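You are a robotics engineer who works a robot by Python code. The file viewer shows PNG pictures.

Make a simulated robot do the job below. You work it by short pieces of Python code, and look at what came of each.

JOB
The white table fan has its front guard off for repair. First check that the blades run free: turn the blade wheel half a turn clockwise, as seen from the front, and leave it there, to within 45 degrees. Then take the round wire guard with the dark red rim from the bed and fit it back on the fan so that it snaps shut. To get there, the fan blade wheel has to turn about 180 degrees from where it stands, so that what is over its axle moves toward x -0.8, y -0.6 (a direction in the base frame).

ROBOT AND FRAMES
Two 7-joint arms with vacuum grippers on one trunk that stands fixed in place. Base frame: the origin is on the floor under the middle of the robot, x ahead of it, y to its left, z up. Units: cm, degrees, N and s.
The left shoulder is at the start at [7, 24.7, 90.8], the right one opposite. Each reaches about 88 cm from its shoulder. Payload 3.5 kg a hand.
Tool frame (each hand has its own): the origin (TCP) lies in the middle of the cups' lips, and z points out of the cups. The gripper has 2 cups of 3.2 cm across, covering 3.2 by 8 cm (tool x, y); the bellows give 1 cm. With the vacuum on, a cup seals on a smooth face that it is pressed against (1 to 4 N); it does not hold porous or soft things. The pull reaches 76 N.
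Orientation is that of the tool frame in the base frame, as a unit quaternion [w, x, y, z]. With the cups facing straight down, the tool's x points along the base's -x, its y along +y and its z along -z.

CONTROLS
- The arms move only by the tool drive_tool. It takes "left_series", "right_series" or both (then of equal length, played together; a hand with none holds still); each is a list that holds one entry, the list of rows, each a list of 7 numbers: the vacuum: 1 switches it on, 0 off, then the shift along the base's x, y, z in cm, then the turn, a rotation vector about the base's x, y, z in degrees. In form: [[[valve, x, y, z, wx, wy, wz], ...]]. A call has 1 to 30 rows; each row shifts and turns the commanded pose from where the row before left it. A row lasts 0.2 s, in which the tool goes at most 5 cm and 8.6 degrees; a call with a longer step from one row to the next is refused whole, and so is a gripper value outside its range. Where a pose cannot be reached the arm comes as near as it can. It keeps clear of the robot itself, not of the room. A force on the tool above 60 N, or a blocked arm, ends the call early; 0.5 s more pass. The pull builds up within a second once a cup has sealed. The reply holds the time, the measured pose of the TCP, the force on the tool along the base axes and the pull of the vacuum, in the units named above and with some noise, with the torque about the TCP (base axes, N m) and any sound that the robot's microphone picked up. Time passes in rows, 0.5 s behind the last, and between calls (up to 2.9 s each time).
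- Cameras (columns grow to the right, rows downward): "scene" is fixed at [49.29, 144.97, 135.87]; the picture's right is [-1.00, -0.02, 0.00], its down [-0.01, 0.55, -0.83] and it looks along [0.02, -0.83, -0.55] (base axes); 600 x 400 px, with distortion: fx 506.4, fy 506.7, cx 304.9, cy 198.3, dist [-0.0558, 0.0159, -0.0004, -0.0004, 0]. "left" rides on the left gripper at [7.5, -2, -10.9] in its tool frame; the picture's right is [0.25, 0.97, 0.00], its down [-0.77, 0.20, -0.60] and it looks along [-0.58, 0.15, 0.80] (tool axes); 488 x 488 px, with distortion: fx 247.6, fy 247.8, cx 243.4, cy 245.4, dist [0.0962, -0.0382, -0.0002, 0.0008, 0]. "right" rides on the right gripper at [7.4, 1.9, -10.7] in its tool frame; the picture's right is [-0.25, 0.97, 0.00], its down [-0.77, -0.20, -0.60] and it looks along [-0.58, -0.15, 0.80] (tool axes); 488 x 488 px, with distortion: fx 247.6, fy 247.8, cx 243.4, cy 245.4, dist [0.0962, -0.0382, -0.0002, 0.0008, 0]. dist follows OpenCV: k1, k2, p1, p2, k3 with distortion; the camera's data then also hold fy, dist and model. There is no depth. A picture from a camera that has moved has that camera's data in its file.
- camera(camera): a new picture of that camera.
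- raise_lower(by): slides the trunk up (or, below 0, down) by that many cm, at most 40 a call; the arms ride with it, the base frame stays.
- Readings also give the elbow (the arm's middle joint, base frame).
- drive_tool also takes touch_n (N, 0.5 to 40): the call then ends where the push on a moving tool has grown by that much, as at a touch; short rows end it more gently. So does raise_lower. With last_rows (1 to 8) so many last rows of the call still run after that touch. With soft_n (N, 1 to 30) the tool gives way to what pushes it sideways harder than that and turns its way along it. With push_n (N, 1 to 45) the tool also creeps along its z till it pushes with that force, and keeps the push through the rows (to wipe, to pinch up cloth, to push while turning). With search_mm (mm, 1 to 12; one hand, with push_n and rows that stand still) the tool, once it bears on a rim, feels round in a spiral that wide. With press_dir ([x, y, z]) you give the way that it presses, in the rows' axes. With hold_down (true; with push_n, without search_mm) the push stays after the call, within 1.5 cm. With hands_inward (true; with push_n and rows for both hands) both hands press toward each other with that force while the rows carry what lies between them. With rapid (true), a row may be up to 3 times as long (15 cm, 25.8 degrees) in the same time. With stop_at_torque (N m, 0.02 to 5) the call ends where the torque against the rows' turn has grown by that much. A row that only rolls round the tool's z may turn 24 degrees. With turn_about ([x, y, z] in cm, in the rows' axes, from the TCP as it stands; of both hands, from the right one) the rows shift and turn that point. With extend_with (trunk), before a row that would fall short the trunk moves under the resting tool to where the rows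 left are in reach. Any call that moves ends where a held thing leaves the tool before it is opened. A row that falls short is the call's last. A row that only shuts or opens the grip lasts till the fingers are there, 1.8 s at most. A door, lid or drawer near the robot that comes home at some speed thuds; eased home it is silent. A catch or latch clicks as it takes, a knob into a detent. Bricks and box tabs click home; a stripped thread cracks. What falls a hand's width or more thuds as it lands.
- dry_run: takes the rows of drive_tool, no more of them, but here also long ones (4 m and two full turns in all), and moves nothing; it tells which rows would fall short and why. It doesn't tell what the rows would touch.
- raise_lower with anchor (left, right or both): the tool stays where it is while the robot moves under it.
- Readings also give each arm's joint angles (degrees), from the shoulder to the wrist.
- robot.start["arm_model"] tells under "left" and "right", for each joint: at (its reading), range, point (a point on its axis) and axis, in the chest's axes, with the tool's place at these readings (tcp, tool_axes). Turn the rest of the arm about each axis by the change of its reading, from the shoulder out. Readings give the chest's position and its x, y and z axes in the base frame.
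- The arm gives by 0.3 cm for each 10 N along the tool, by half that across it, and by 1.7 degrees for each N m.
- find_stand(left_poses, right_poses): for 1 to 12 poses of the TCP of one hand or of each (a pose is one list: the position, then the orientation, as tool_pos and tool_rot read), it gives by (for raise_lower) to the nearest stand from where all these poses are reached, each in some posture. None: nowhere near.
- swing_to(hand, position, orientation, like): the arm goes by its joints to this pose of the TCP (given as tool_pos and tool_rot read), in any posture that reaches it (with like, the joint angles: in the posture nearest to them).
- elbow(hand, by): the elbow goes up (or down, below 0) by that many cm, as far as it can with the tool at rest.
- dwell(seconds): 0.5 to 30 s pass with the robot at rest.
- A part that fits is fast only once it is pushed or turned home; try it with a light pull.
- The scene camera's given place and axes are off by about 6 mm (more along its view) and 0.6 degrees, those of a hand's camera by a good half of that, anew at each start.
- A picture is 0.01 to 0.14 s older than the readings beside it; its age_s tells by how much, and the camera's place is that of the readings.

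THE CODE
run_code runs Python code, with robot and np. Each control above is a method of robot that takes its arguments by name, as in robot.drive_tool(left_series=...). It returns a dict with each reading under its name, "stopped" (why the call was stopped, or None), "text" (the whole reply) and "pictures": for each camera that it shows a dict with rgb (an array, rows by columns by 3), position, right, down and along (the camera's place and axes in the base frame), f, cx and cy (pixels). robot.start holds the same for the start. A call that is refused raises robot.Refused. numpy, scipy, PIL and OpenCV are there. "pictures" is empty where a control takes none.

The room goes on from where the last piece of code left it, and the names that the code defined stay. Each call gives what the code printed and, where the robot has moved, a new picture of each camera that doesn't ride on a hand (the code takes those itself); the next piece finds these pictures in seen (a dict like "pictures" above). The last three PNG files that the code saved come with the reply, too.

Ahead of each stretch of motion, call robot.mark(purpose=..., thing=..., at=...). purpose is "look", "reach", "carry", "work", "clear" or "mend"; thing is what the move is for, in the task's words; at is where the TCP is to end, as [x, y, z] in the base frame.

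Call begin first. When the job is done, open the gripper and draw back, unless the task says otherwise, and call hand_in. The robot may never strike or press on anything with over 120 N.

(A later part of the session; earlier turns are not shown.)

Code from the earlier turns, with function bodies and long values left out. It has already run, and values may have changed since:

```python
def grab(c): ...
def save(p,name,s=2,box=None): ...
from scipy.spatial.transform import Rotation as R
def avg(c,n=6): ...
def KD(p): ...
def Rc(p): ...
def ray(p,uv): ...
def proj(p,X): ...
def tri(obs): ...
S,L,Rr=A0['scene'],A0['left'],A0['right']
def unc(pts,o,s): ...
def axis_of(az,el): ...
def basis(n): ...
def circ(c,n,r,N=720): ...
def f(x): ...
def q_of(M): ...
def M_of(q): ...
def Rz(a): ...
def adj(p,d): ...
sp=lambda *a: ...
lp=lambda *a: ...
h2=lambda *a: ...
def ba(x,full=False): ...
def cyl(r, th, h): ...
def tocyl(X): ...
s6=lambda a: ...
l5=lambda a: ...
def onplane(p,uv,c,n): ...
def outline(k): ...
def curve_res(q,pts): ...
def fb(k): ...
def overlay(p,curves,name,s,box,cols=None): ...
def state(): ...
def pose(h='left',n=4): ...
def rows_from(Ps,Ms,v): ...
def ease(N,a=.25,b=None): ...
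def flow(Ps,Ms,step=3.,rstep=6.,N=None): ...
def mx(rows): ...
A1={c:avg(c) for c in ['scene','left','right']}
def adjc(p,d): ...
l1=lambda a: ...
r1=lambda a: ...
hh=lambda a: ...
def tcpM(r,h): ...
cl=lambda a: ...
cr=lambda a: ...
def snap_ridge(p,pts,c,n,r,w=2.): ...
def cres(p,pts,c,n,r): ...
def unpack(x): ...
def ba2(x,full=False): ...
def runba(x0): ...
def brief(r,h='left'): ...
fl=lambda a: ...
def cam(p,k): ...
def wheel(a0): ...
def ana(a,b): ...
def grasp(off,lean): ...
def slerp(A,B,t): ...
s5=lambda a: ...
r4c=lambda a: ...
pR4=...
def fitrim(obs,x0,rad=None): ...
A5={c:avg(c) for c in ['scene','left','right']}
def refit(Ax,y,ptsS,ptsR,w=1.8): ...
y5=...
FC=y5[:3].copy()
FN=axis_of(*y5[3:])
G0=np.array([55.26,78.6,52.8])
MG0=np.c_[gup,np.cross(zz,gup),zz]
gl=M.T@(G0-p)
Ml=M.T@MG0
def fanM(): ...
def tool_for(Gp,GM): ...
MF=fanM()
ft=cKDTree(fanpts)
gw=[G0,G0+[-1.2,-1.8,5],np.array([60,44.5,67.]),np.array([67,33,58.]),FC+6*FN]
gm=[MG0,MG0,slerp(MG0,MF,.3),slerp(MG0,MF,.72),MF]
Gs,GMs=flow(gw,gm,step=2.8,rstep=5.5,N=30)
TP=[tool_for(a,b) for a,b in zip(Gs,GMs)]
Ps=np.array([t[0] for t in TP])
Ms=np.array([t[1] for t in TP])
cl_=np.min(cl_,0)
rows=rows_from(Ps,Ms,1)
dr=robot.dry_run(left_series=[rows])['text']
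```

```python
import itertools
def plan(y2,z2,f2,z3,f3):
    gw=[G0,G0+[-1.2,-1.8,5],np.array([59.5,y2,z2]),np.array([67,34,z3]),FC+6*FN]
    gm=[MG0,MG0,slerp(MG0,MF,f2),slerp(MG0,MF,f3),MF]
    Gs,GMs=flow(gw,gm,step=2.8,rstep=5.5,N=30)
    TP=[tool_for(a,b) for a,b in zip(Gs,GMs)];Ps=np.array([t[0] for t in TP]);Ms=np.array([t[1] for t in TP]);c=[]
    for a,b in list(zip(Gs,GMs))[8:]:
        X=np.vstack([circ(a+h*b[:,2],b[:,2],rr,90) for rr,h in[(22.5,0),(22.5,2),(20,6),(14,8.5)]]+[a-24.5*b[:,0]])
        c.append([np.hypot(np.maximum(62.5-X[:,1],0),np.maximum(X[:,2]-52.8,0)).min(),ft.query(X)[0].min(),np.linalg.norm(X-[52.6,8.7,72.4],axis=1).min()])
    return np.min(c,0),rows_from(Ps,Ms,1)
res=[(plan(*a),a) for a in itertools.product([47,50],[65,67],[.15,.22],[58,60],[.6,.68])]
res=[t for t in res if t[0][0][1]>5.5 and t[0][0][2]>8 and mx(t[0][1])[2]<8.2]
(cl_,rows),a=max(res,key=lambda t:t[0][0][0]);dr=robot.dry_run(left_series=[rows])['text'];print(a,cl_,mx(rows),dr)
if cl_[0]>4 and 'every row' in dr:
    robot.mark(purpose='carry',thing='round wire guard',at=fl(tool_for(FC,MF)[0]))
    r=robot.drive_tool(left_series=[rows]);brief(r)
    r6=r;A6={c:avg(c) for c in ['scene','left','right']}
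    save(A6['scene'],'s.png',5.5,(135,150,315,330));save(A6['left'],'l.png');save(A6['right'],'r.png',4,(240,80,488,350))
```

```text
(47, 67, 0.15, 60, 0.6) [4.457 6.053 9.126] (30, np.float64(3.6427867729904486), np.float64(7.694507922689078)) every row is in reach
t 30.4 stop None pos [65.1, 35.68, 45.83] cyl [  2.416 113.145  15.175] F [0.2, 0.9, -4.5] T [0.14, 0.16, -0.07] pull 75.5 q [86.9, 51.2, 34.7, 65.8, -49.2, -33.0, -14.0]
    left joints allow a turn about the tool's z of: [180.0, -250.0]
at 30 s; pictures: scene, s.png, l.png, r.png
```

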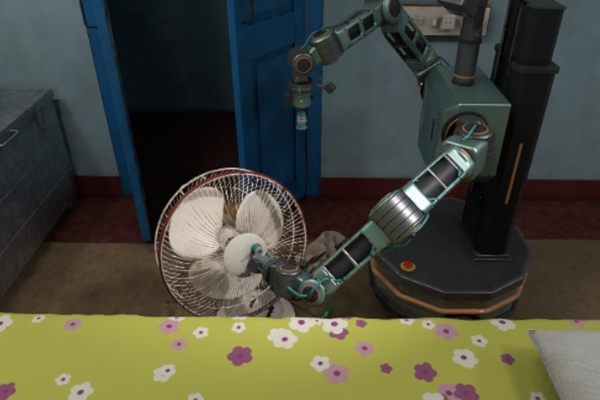

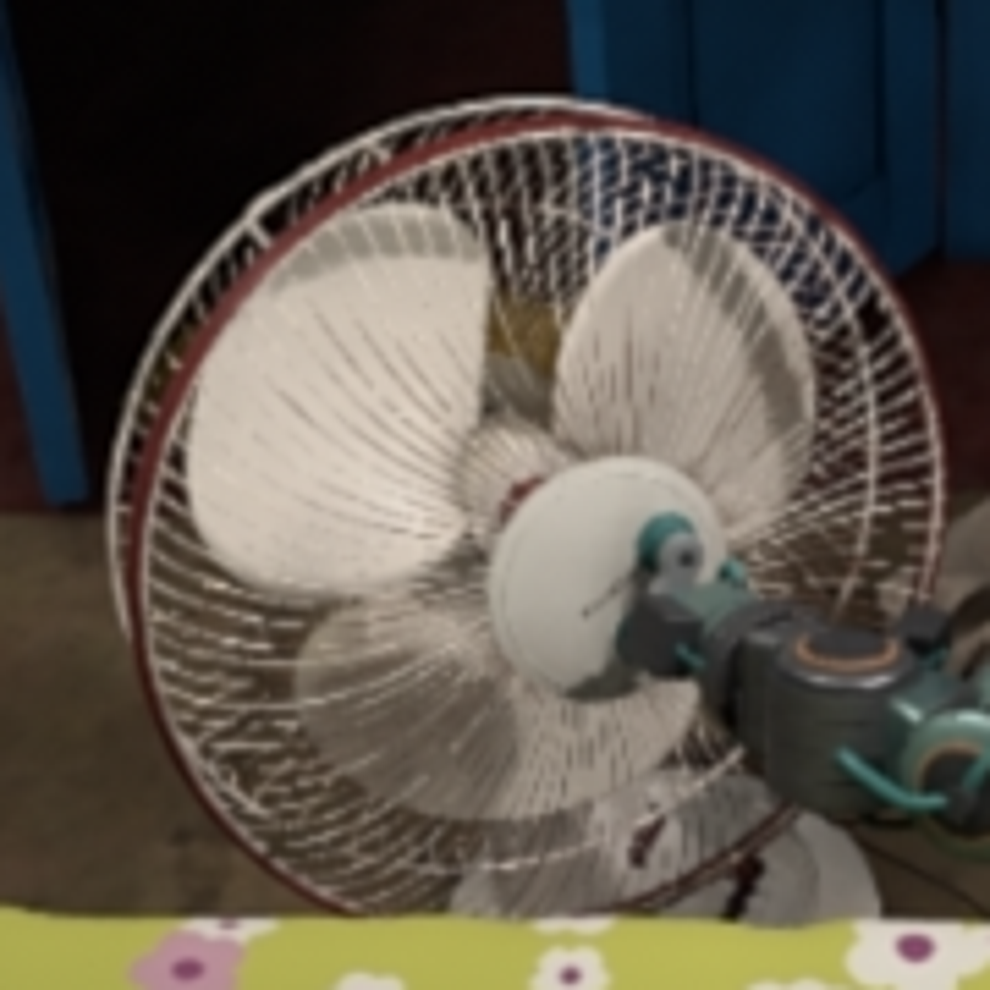

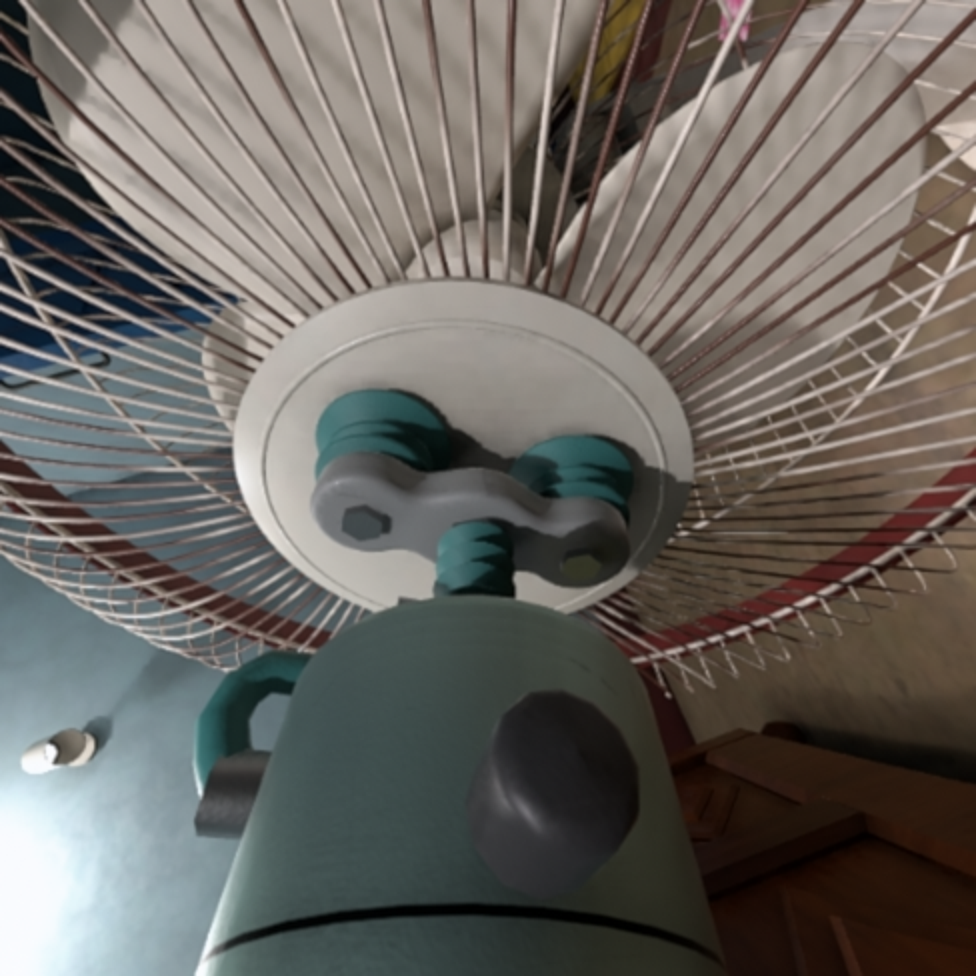

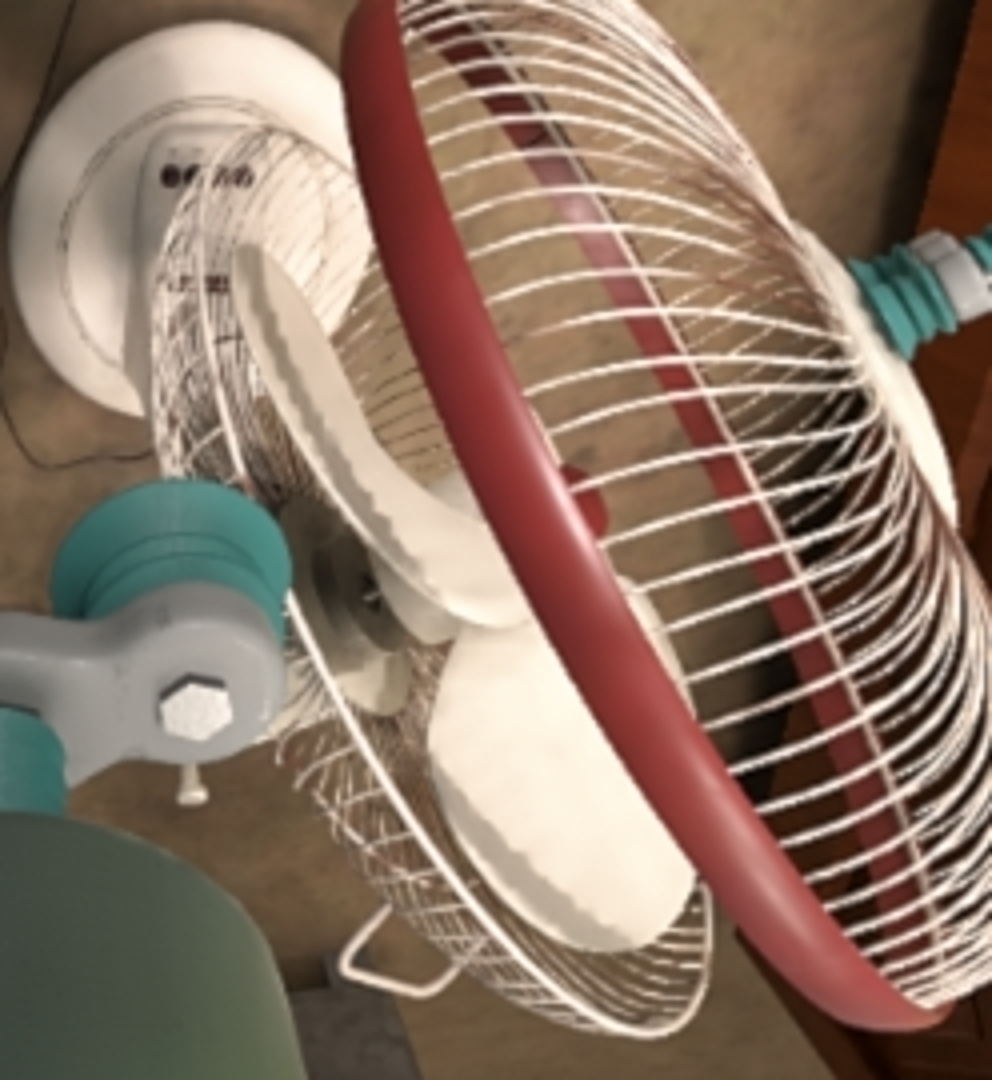

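```python
s55=lambda a:unc(a,(135,150),5.5);r6c=lambda a:unc(a,(240,80),4)
cS,cL,cR=cam(A6['scene'],'S'),cam(A6['left'],'L'),cam(A6['right'],'R')
def dense(c,y,rad,ths,w=1.5):
    n=axis_of(*y[3:5]);u,v=basis(n);t=np.radians(ths);X=y[:3]+rad*(np.sin(t)[:,None]*u+np.cos(t)[:,None]*v)
    return snap_ridge(c,proj(c,X),y[:3],n,rad,w)
c5S,c5R=cam(A5['scene'],'S'),cam(A5['right'],'R')
fL=hh([(5,245),(40,315),(85,385),(130,445),(180,497),(965,220),(925,295),(880,365),(830,428),(780,477)])
fobs=[(c5S,dense(c5S,y5,21.7,np.arange(-150,62,6.))),(c5R,snap_ridge(c5R,pR4,y5[:3],FN,21.7)),(cR,snap_ridge(cR,pR4[:11],y5[:3],FN,21.7)),(cL,snap_ridge(cL,fL,y5[:3],FN,21.7)),(cS,s55([(872,480),(868,400),(858,575),(700,780),(560,855),(470,867)]))]
yf,e=fitrim(fobs,y5);print('fan',yf,e,[np.round(cres(c,q,yf[:3],axis_of(*yf[3:]),21.7),1) for c,q in fobs])
gS=s55([(560,132),(650,137),(740,168),(830,240),(900,350),(936,480),(930,580),(450,152),(340,212),(250,295),(180,400),(146,520),(155,650),(205,775),(290,870)])
gR=r6c([(560,135),(630,262),(710,410),(790,560),(850,690),(905,830),(935,930),(540,428)])
gL=hh([(965,497),(900,545),(830,590),(760,625),(690,650),(645,660),(20,508),(90,562),(160,603),(230,635),(290,653)])
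p,M=tcpM(r6,'left');Gk=p+M@gl;GMk=M@Ml;nk=GMk[:,2];yk=np.r_[Gk+1.9*nk,np.degrees(np.arctan2(nk[1],nk[0])),np.degrees(np.arcsin(nk[2]))];print('kin',yk)
gobs=[(c,snap_ridge(c,q,yk[:3],nk,21.7,1.5)) for c,q in[(cS,gS),(cR,gR),(cL,gL)]]
yg,e=fitrim(gobs,yk);print('guard',yg,e,[np.round(cres(c,q,yg[:3],axis_of(*yg[3:]),21.7),1) for c,q in gobs])
yg2,e=fitrim(gobs[:2],yk);print('guard SR',yg2,e)
n=axis_of(*yf[3:]);u,v=basis(n)
for y in(yk,yg,yg2): print((y[:3]-yf[:3])@np.c_[u,v,n],y[3:]-yf[3:])
cv2_=[circ(yf[:3],n,21.7,180),circ(yg[:3],axis_of(*yg[3:]),21.7,180),circ(yg[:3]-1.9*axis_of(*yg[3:]),axis_of(*yg[3:]),22.1,180)]
overlay(cS,cv2_,'s.png',5.5,(135,150,315,330));overlay(cL,cv2_,'l.png',2,(0,0,488,488));overlay(cR,cv2_,'r.png',3.5,(240,40,488,350))
```

```text
fan [ 74.204  23.826  42.204 119.17   17.485] 2.0396650201528033 [array([ 0.6,  0.1,  0.1,  0.3,  0.2,  0.1, -0. ,  0. , -0.1, -0.1, -0.1, -0.2,  0. ,  0.1, -0.1, -0.2, -0. , -0.1, -0.1, -0.1, -0.1,  0. , -0.2,
       -0.2, -0.1, -0.2, -0.2,  0.1,  0.1, -0.2, -0.2, -0.2, -0.3, -0.2, -0.3, -0.1]), array([-1. , -0.2,  0.1,  0.2,  0.3,  0.4,  0.2, -0.2, -1.1, -0.9, -0.2,  0.9,  1. , -0.2,  0.1]), array([-0.7, -0.3,  0. ,  0.3,  0.4,  0.4,  0.4, -0.3, -0.9, -0.9, -0.1]), array([ 0.1,  0.1,  4.1,  8. , 14.7, -1.9, -2.6, -1.3,  1.2,  2.1]), array([ 0. , -0.5,  1.2, -0.2,  0.6,  0. ])]
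kin [ 70.679  30.505  44.707 119.609  17.381]
guard [ 70.587  30.753  44.481 120.046  17.159] 1.2681298757861277 [array([-0.1,  0.2, -0.1, -1.4, -1.4,  1.1,  1. , -0.1,  0.3,  0.3, -0.3, -0.4, -0.4, -1.2, -0.1]), array([ 0.3, -0. , -0.5, -1. , -1.6, -2.6, -3.6,  0.5]), array([ 0.8, -0.3,  0.4,  0.1,  1.3, -0.3, -1. ,  1.2,  3.1,  2.7,  0.8])]
guard SR [ 70.504  30.624  44.343 119.46   17.548] 0.5921959894070026
[-0.177  0.119  7.953] [ 0.439 -0.104]
[-0.218 -0.176  8.135] [ 0.876 -0.326]
[-0.082 -0.286  8.025] [0.29  0.063]
at 30 s; pictures: s.png, l.png, r.png
```

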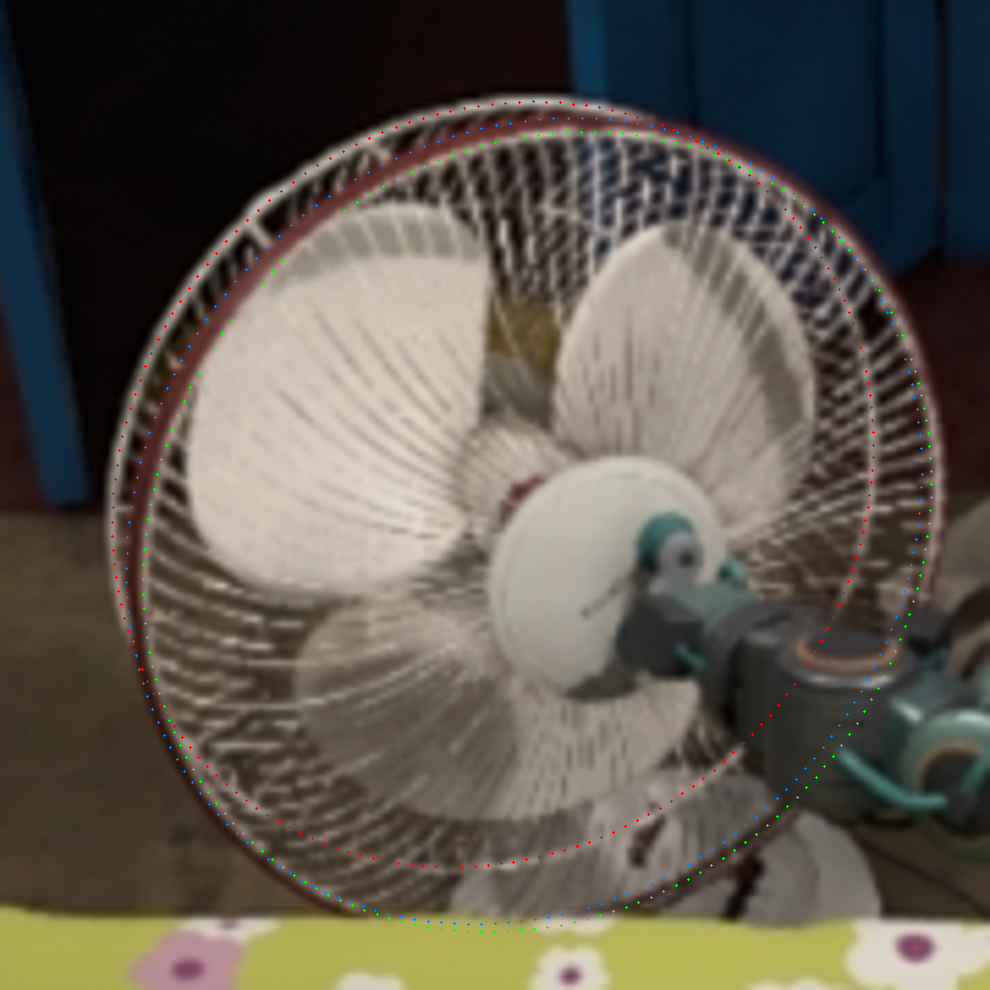

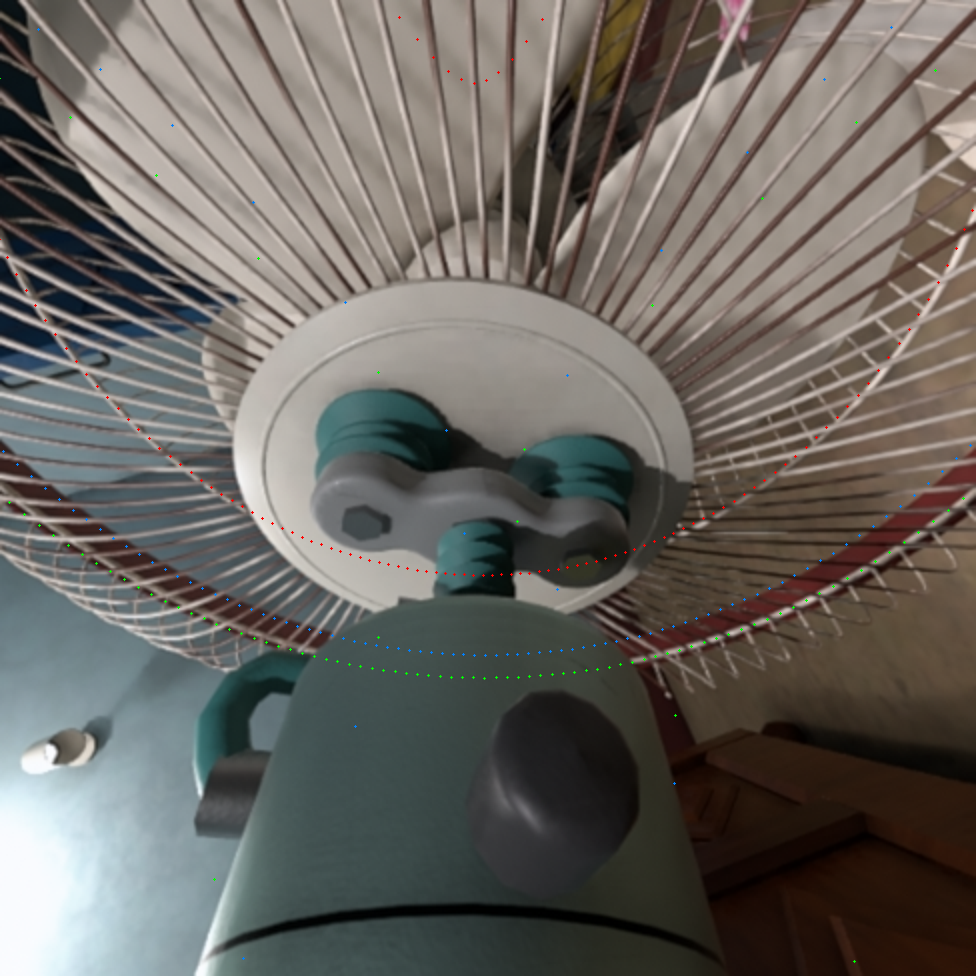

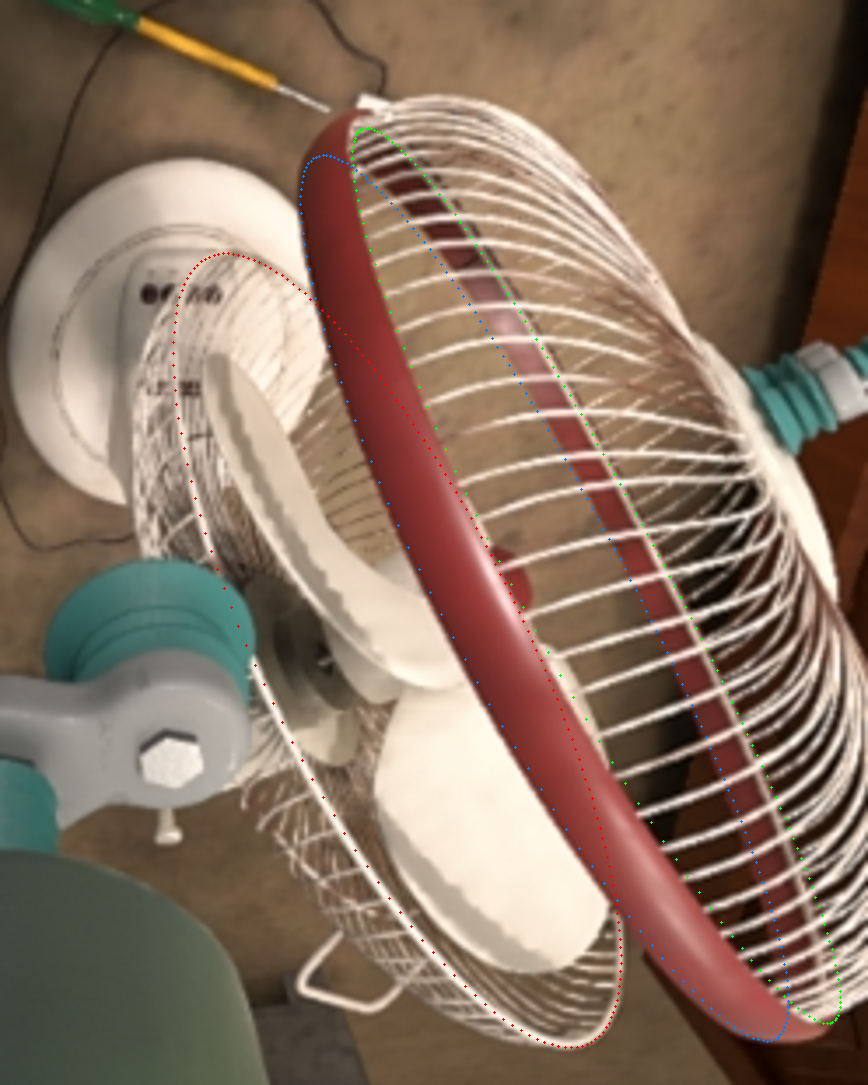

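```python
yF=(yf*2+y5)/3;FC=yF[:3].copy();FN=axis_of(*yF[3:]);FU,FV=basis(FN)
yG=.6*yg2+.3*yg+.1*yk;ng=axis_of(*yG[3:])
rl=M.T@(yG[:3]-p);nl=M.T@ng
M7=R.from_rotvec(np.cross(ng,FN)).as_matrix()@M
p7=FC+2.9*FN-M7@rl
Ps,Ms=flow([p,p7],[M,M7],N=8)
r=robot.drive_tool(left_series=[rows_from(Ps,Ms,1)]);brief(r);print(p7)
r7=r;A7={c:avg(c) for c in ['scene','left','right']}
def show(Ax,r):
    p,M=tcpM(r,'left');c=p+M@rl;n=M@nl;print('ring',(c-FC)@np.c_[FU,FV,FN],np.degrees(n@np.c_[FU,FV]))
    cv=[circ(FC,FN,21.7,120),circ(c,n,21.7,120)]
    overlay(cam(Ax['scene'],'S'),cv,'s.png',6,(145,155,310,320));overlay(cam(Ax['left'],'L'),cv,'l.png',2.6,(0,120,488,380));overlay(cam(Ax['right'],'R'),cv,'r.png',4,(240,75,488,350))
show(A7,r7)
```

```text
t 32.3 stop None pos [67.33, 31.34, 44.4] cyl [  2.509 110.093  10.107] F [-0.6, 0.3, -3.2] T [0.13, 0.18, -0.06] pull 75.3 q [84.1, 45.4, 36.6, 63.0, -47.9, -29.7, -13.7]
    left joints allow a turn about the tool's z of: [180.0, -250.0]
[67.461 31.331 44.48 ]
ring [ 0.106 -0.114  2.944] [0.044 0.163]
at 32 s; pictures: scene, s.png, l.png, r.png
```

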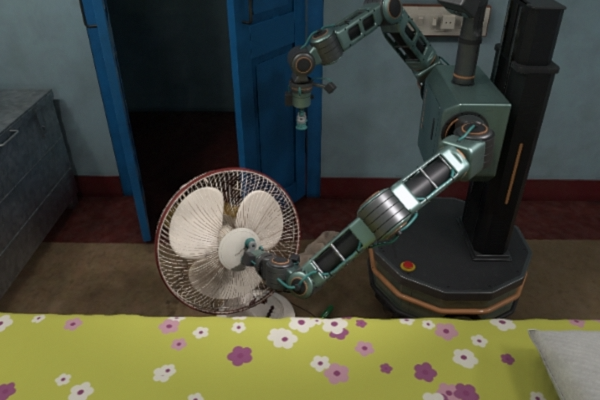

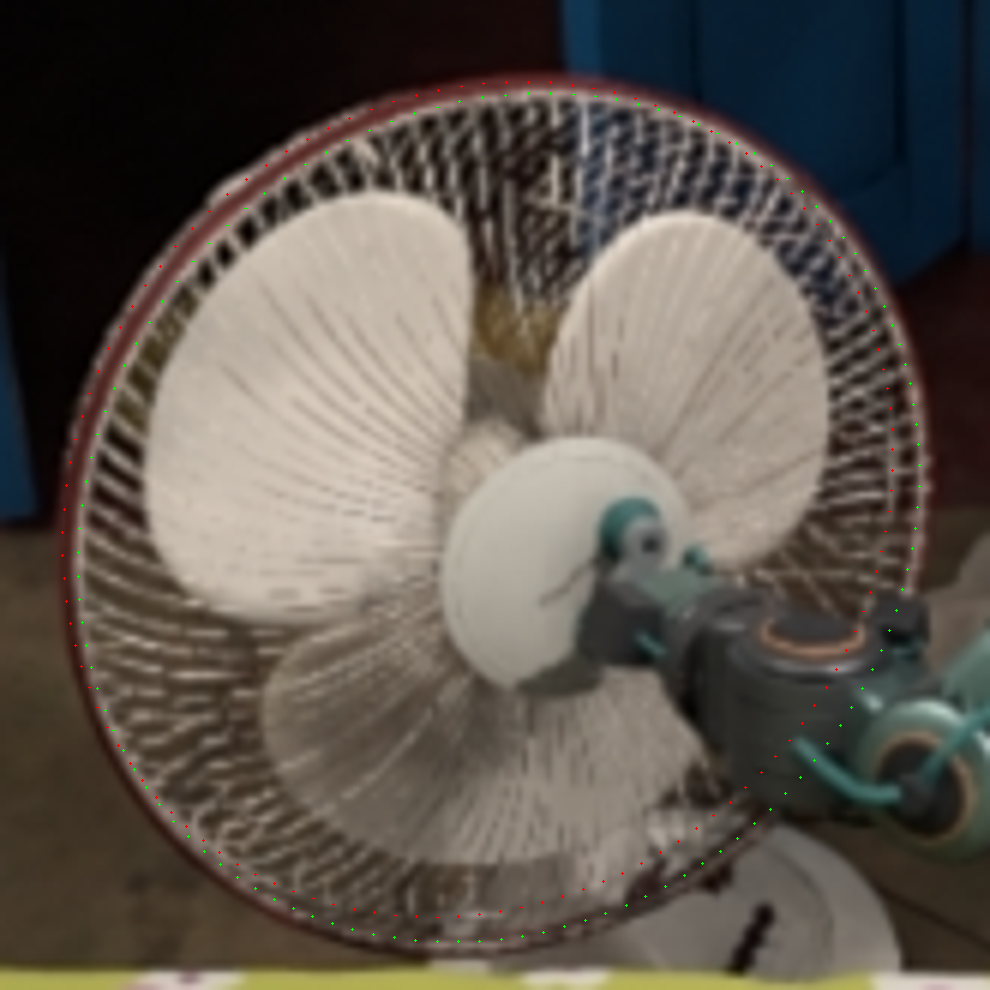

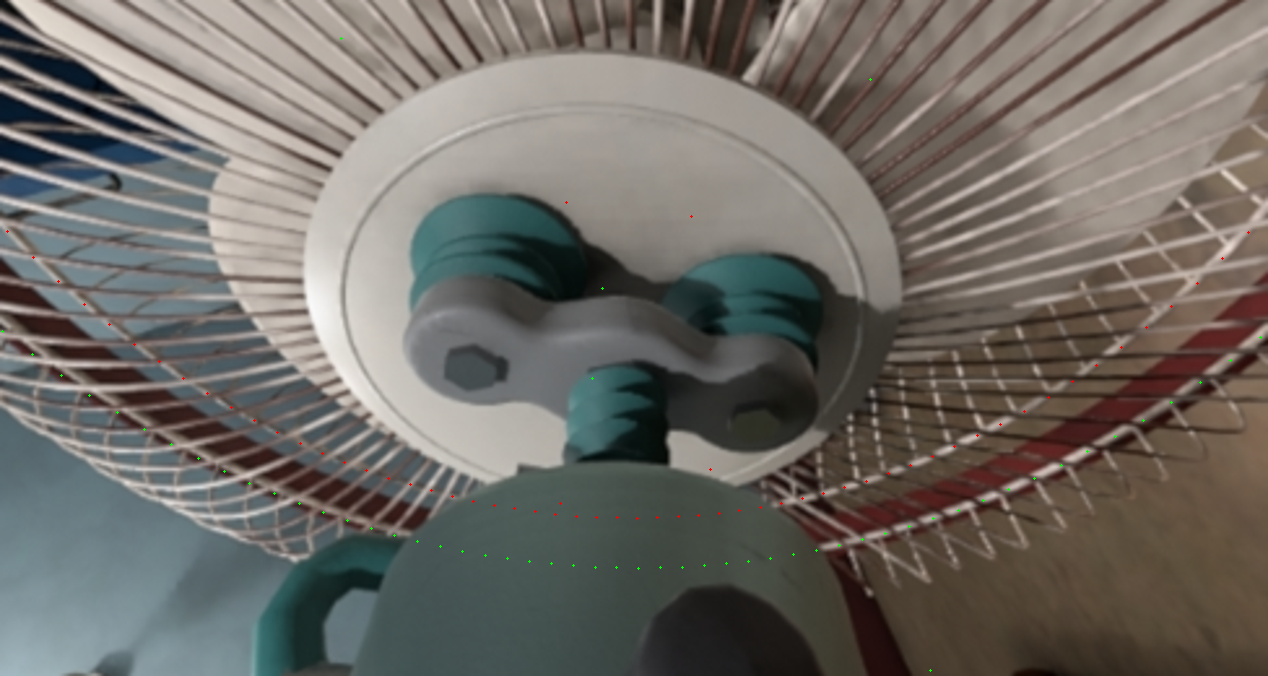

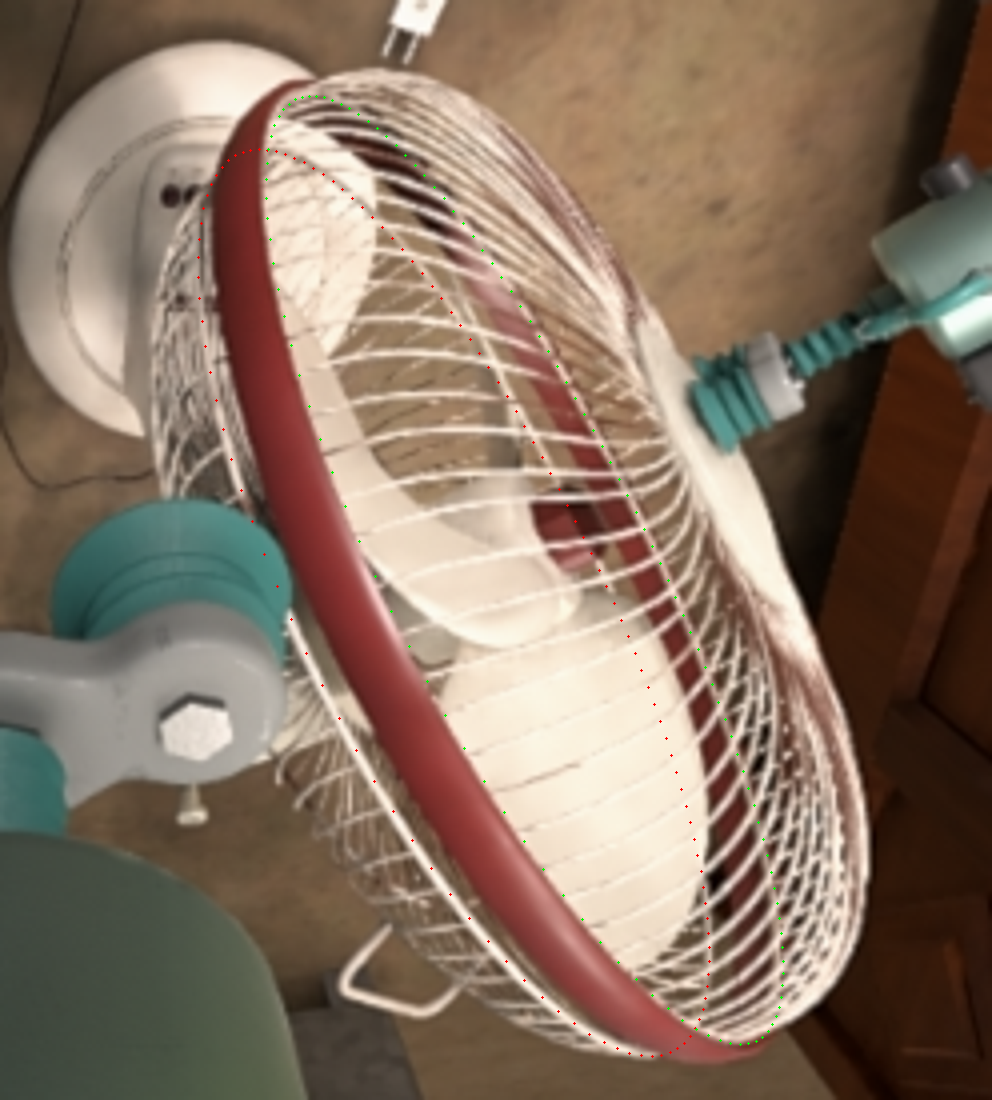

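```python
p,M=tcpM(r7,'left');d=-2.55*FN-.06*FU+.06*FV
robot.mark(purpose='work',thing='round wire guard',at=fl(p+d))
r=robot.drive_tool(left_series=[[[1]+fl(d/15)+[0,0,0]]*15],touch_n=6);brief(r)
r8=r;A8={c:avg(c) for c in ['scene','left','right']};show(A8,r8)
def ff(r): print('F uvn',(np.array(r['left_ft_force'])-[0,0,-3.9])@np.c_[FU,FV,FN],'T uvn',(np.array(r['left_ft_torque'])-[.135,.17,-.065])@np.c_[FU,FV,FN])
ff(r)
```

```text
t 35.8 stop stopped in row 15 (left hand): the force on the tool changed by as much as was asked; the commanded pose now lies on the row's line, as far along as the tool got pos [68.52, 29.6, 43.87] cyl [  2.286 108.692   7.946] F [0.3, 0.3, -2.2] T [0.02, 0.04, 0.08] pull 75.4 q [82.6, 43.0, 38.0, 61.2, -47.5, -28.4, -13.1]
    left joints allow a turn about the tool's z of: [190.0, -260.0]
    heard: click
    stopped in row 15 (left hand): the force on the tool changed by as much as was asked; the commanded pose now lies on the row's line, as far along as the tool got
ring [-0.095  0.066  0.791] [ 0.131 -0.219]
F uvn [-0.408  1.586  0.624] T uvn [ 0.164  0.156 -0.011]
at 36 s; pictures: scene, s.png, l.png, r.png
```

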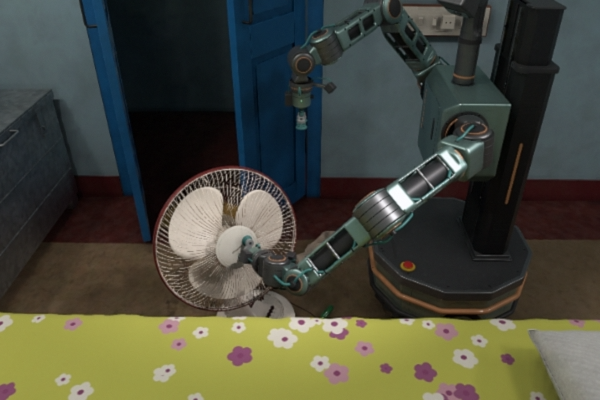

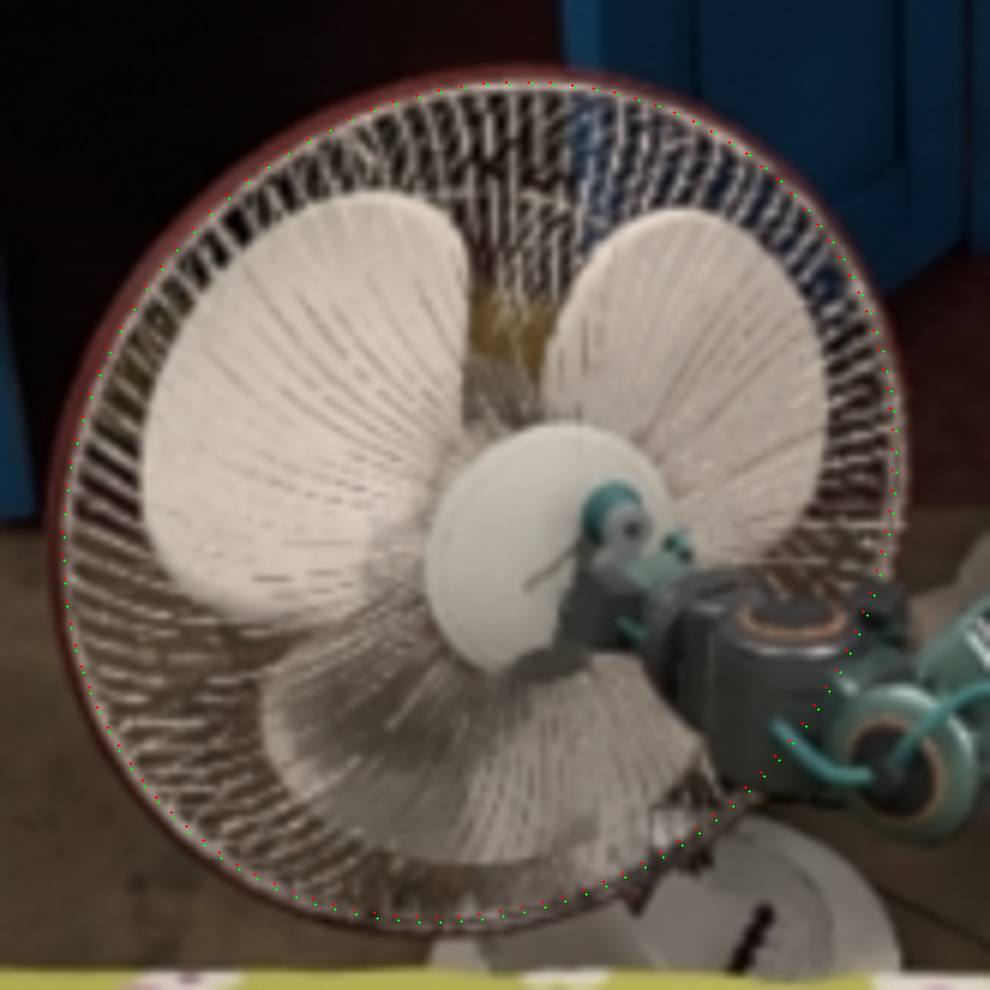

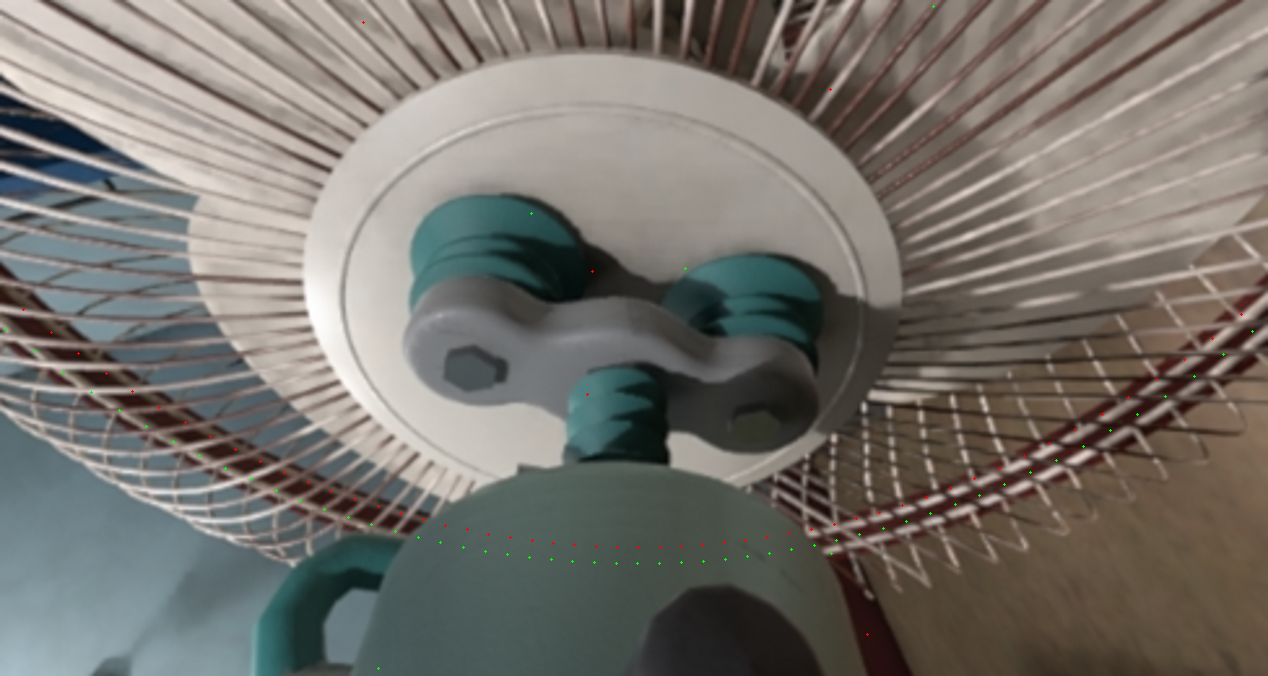

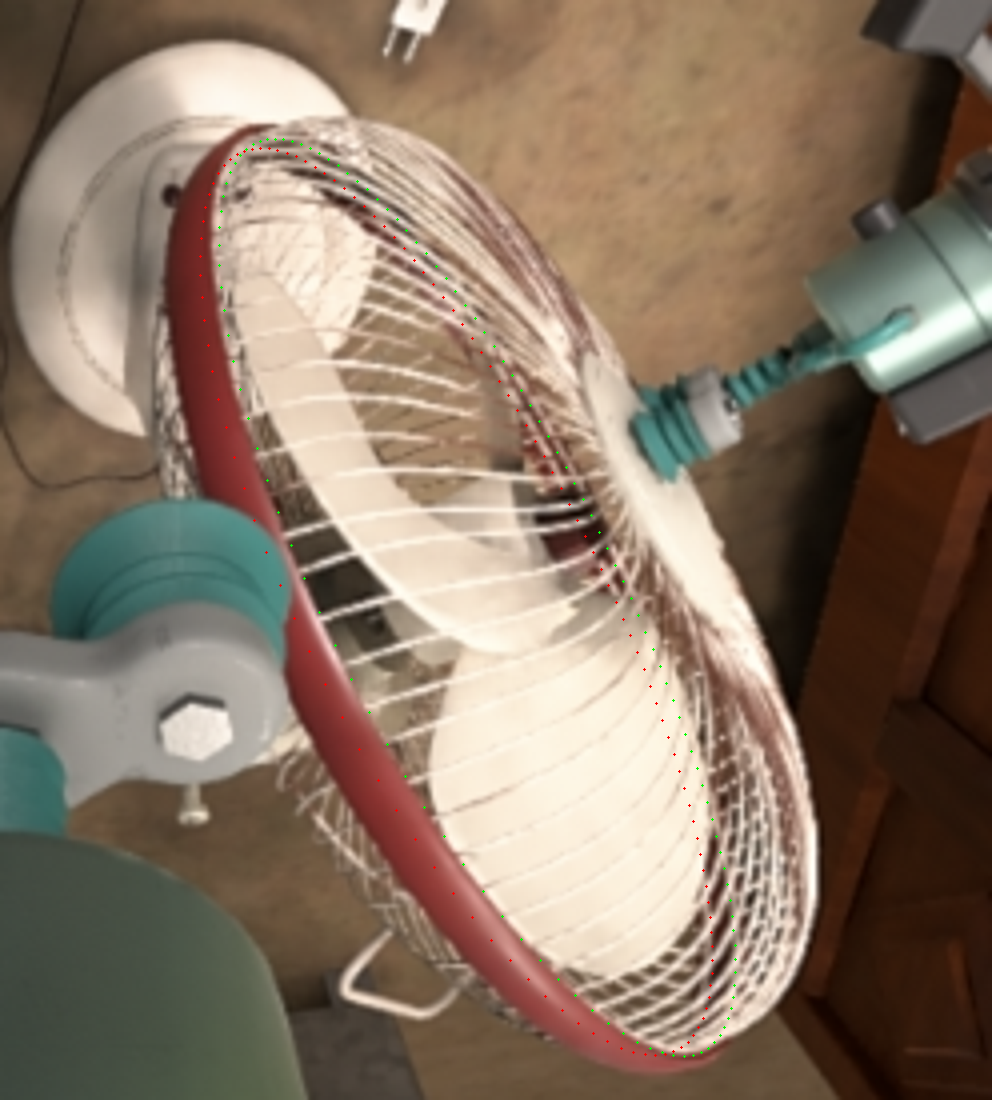

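```python
p,M=tcpM(r8,'left');d=.35*FN
robot.mark(purpose='work',thing='round wire guard',at=fl(p+d))
r=robot.drive_tool(left_series=[[[1]+fl(d/5)+[0,0,0]]*5+[[1,0,0,0,0,0,0]]*3],touch_n=6);brief(r);ff(r)
r9=r;A9={c:avg(c) for c in ['scene','left','right']};show(A9,r9)
save(ana(A8['left'],A9['left']),'l.png',2.6,(0,120,488,380));save(ana(A8['right'],A9['right']),'r.png',4,(240,75,488,350))
```

```text
t 37.6 stop None pos [68.39, 29.96, 44.08] cyl [  2.201 107.088   8.369] F [3.8, -0.4, -1.1] T [0.05, 0.18, 0.02] pull 76.1 q [82.9, 43.2, 37.8, 60.9, -47.5, -29.3, -12.8]
    left joints allow a turn about the tool's z of: [190.0, -260.0]
F uvn [-3.123  3.334 -1.252] T uvn [0.069 0.066 0.074]
ring [-0.099  0.121  1.193] [-0.336  0.01 ]
at 38 s; pictures: scene, s.png, l.png, r.png
```

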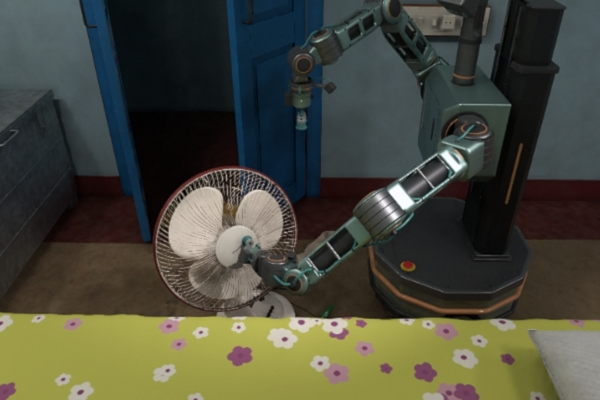

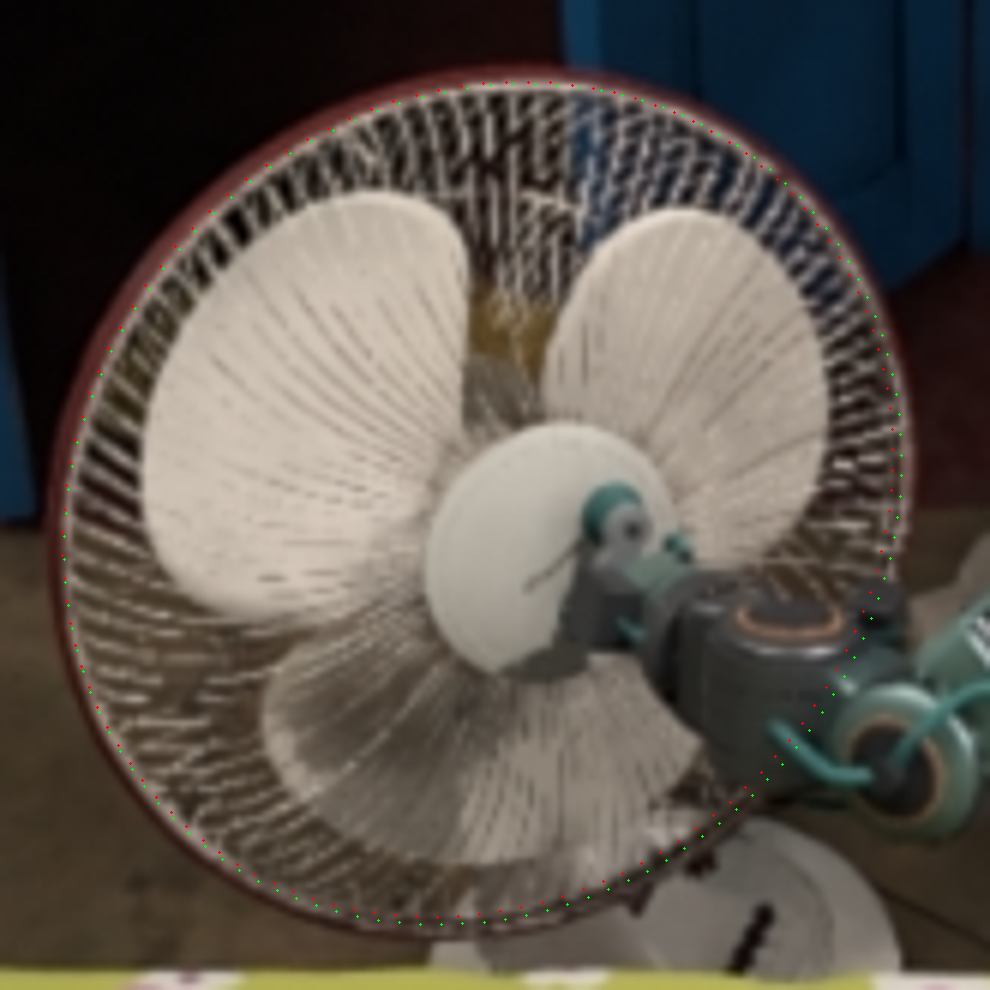

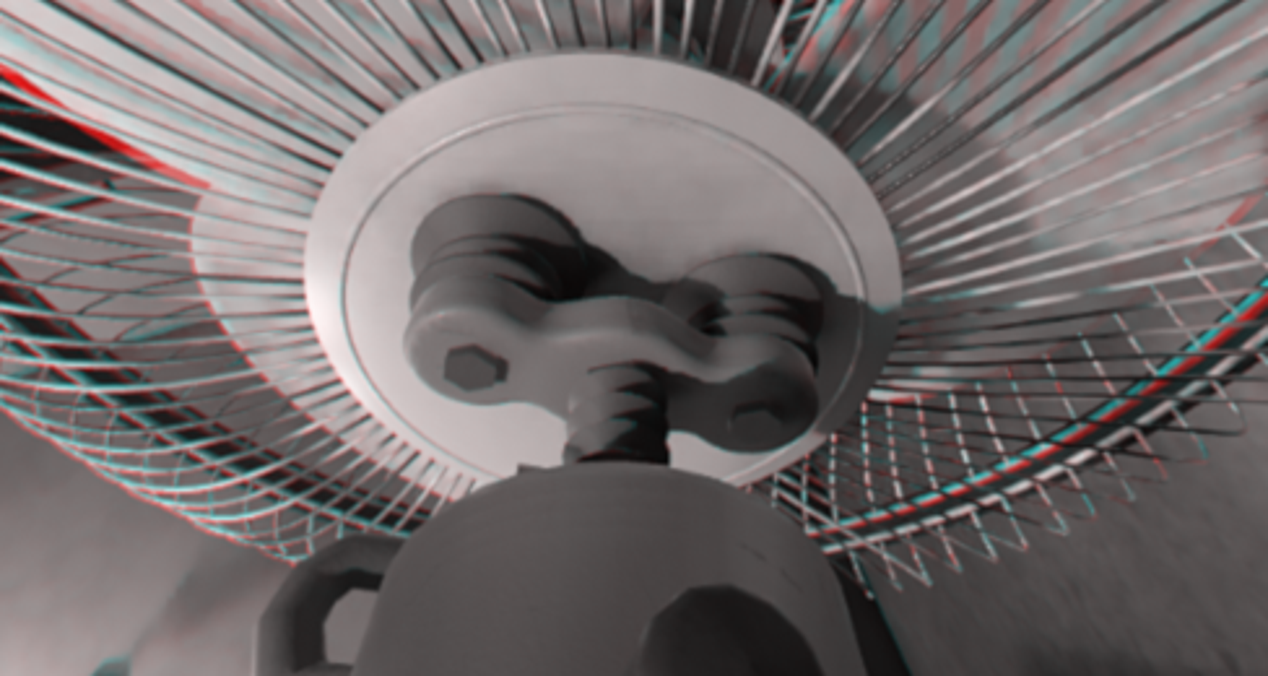

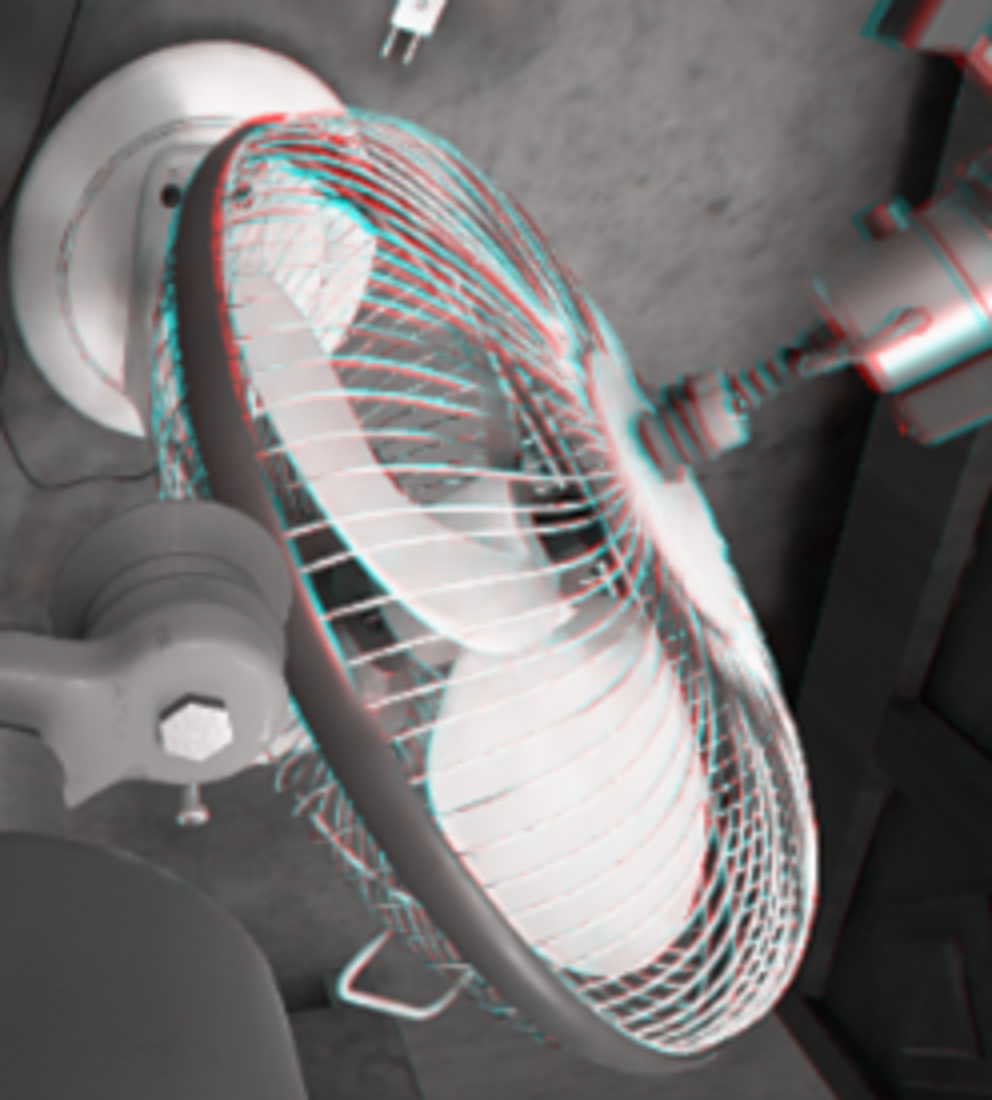

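```python
p,M=tcpM(r9,'left');d=-1.2*FN-.05*FU+.04*FV
robot.mark(purpose='work',thing='round wire guard',at=fl(p+d))
r=robot.drive_tool(left_series=[[[1]+fl(d/10)+[0,0,0]]*10+[[1,0,0,0,0,0,0]]*3],touch_n=20);brief(r);ff(r)
r10=r;A10={c:avg(c) for c in ['scene','left','right']};show(A10,r10)
save(ana(A8['left'],A10['left']),'l.png',2.6,(0,120,488,380));save(ana(A8['right'],A10['right']),'r.png',4,(240,75,488,350))
```

```text
t 40.4 stop None pos [68.83, 29.29, 44.07] cyl [  2.088 101.455   7.604] F [0.4, 5.7, 5.6] T [0.15, 0.25, -0.02] pull 75.8 q [82.5, 42.1, 38.2, 59.9, -47.2, -29.1, -12.4]
    left joints allow a turn about the tool's z of: [190.0, -260.0]
    heard: snap
F uvn [-3.128  7.61   7.43 ] T uvn [-0.052  0.024  0.073]
ring [-0.161  0.336  0.428] [-0.296  0.161]
at 40 s; pictures: scene, s.png, l.png, r.png
```

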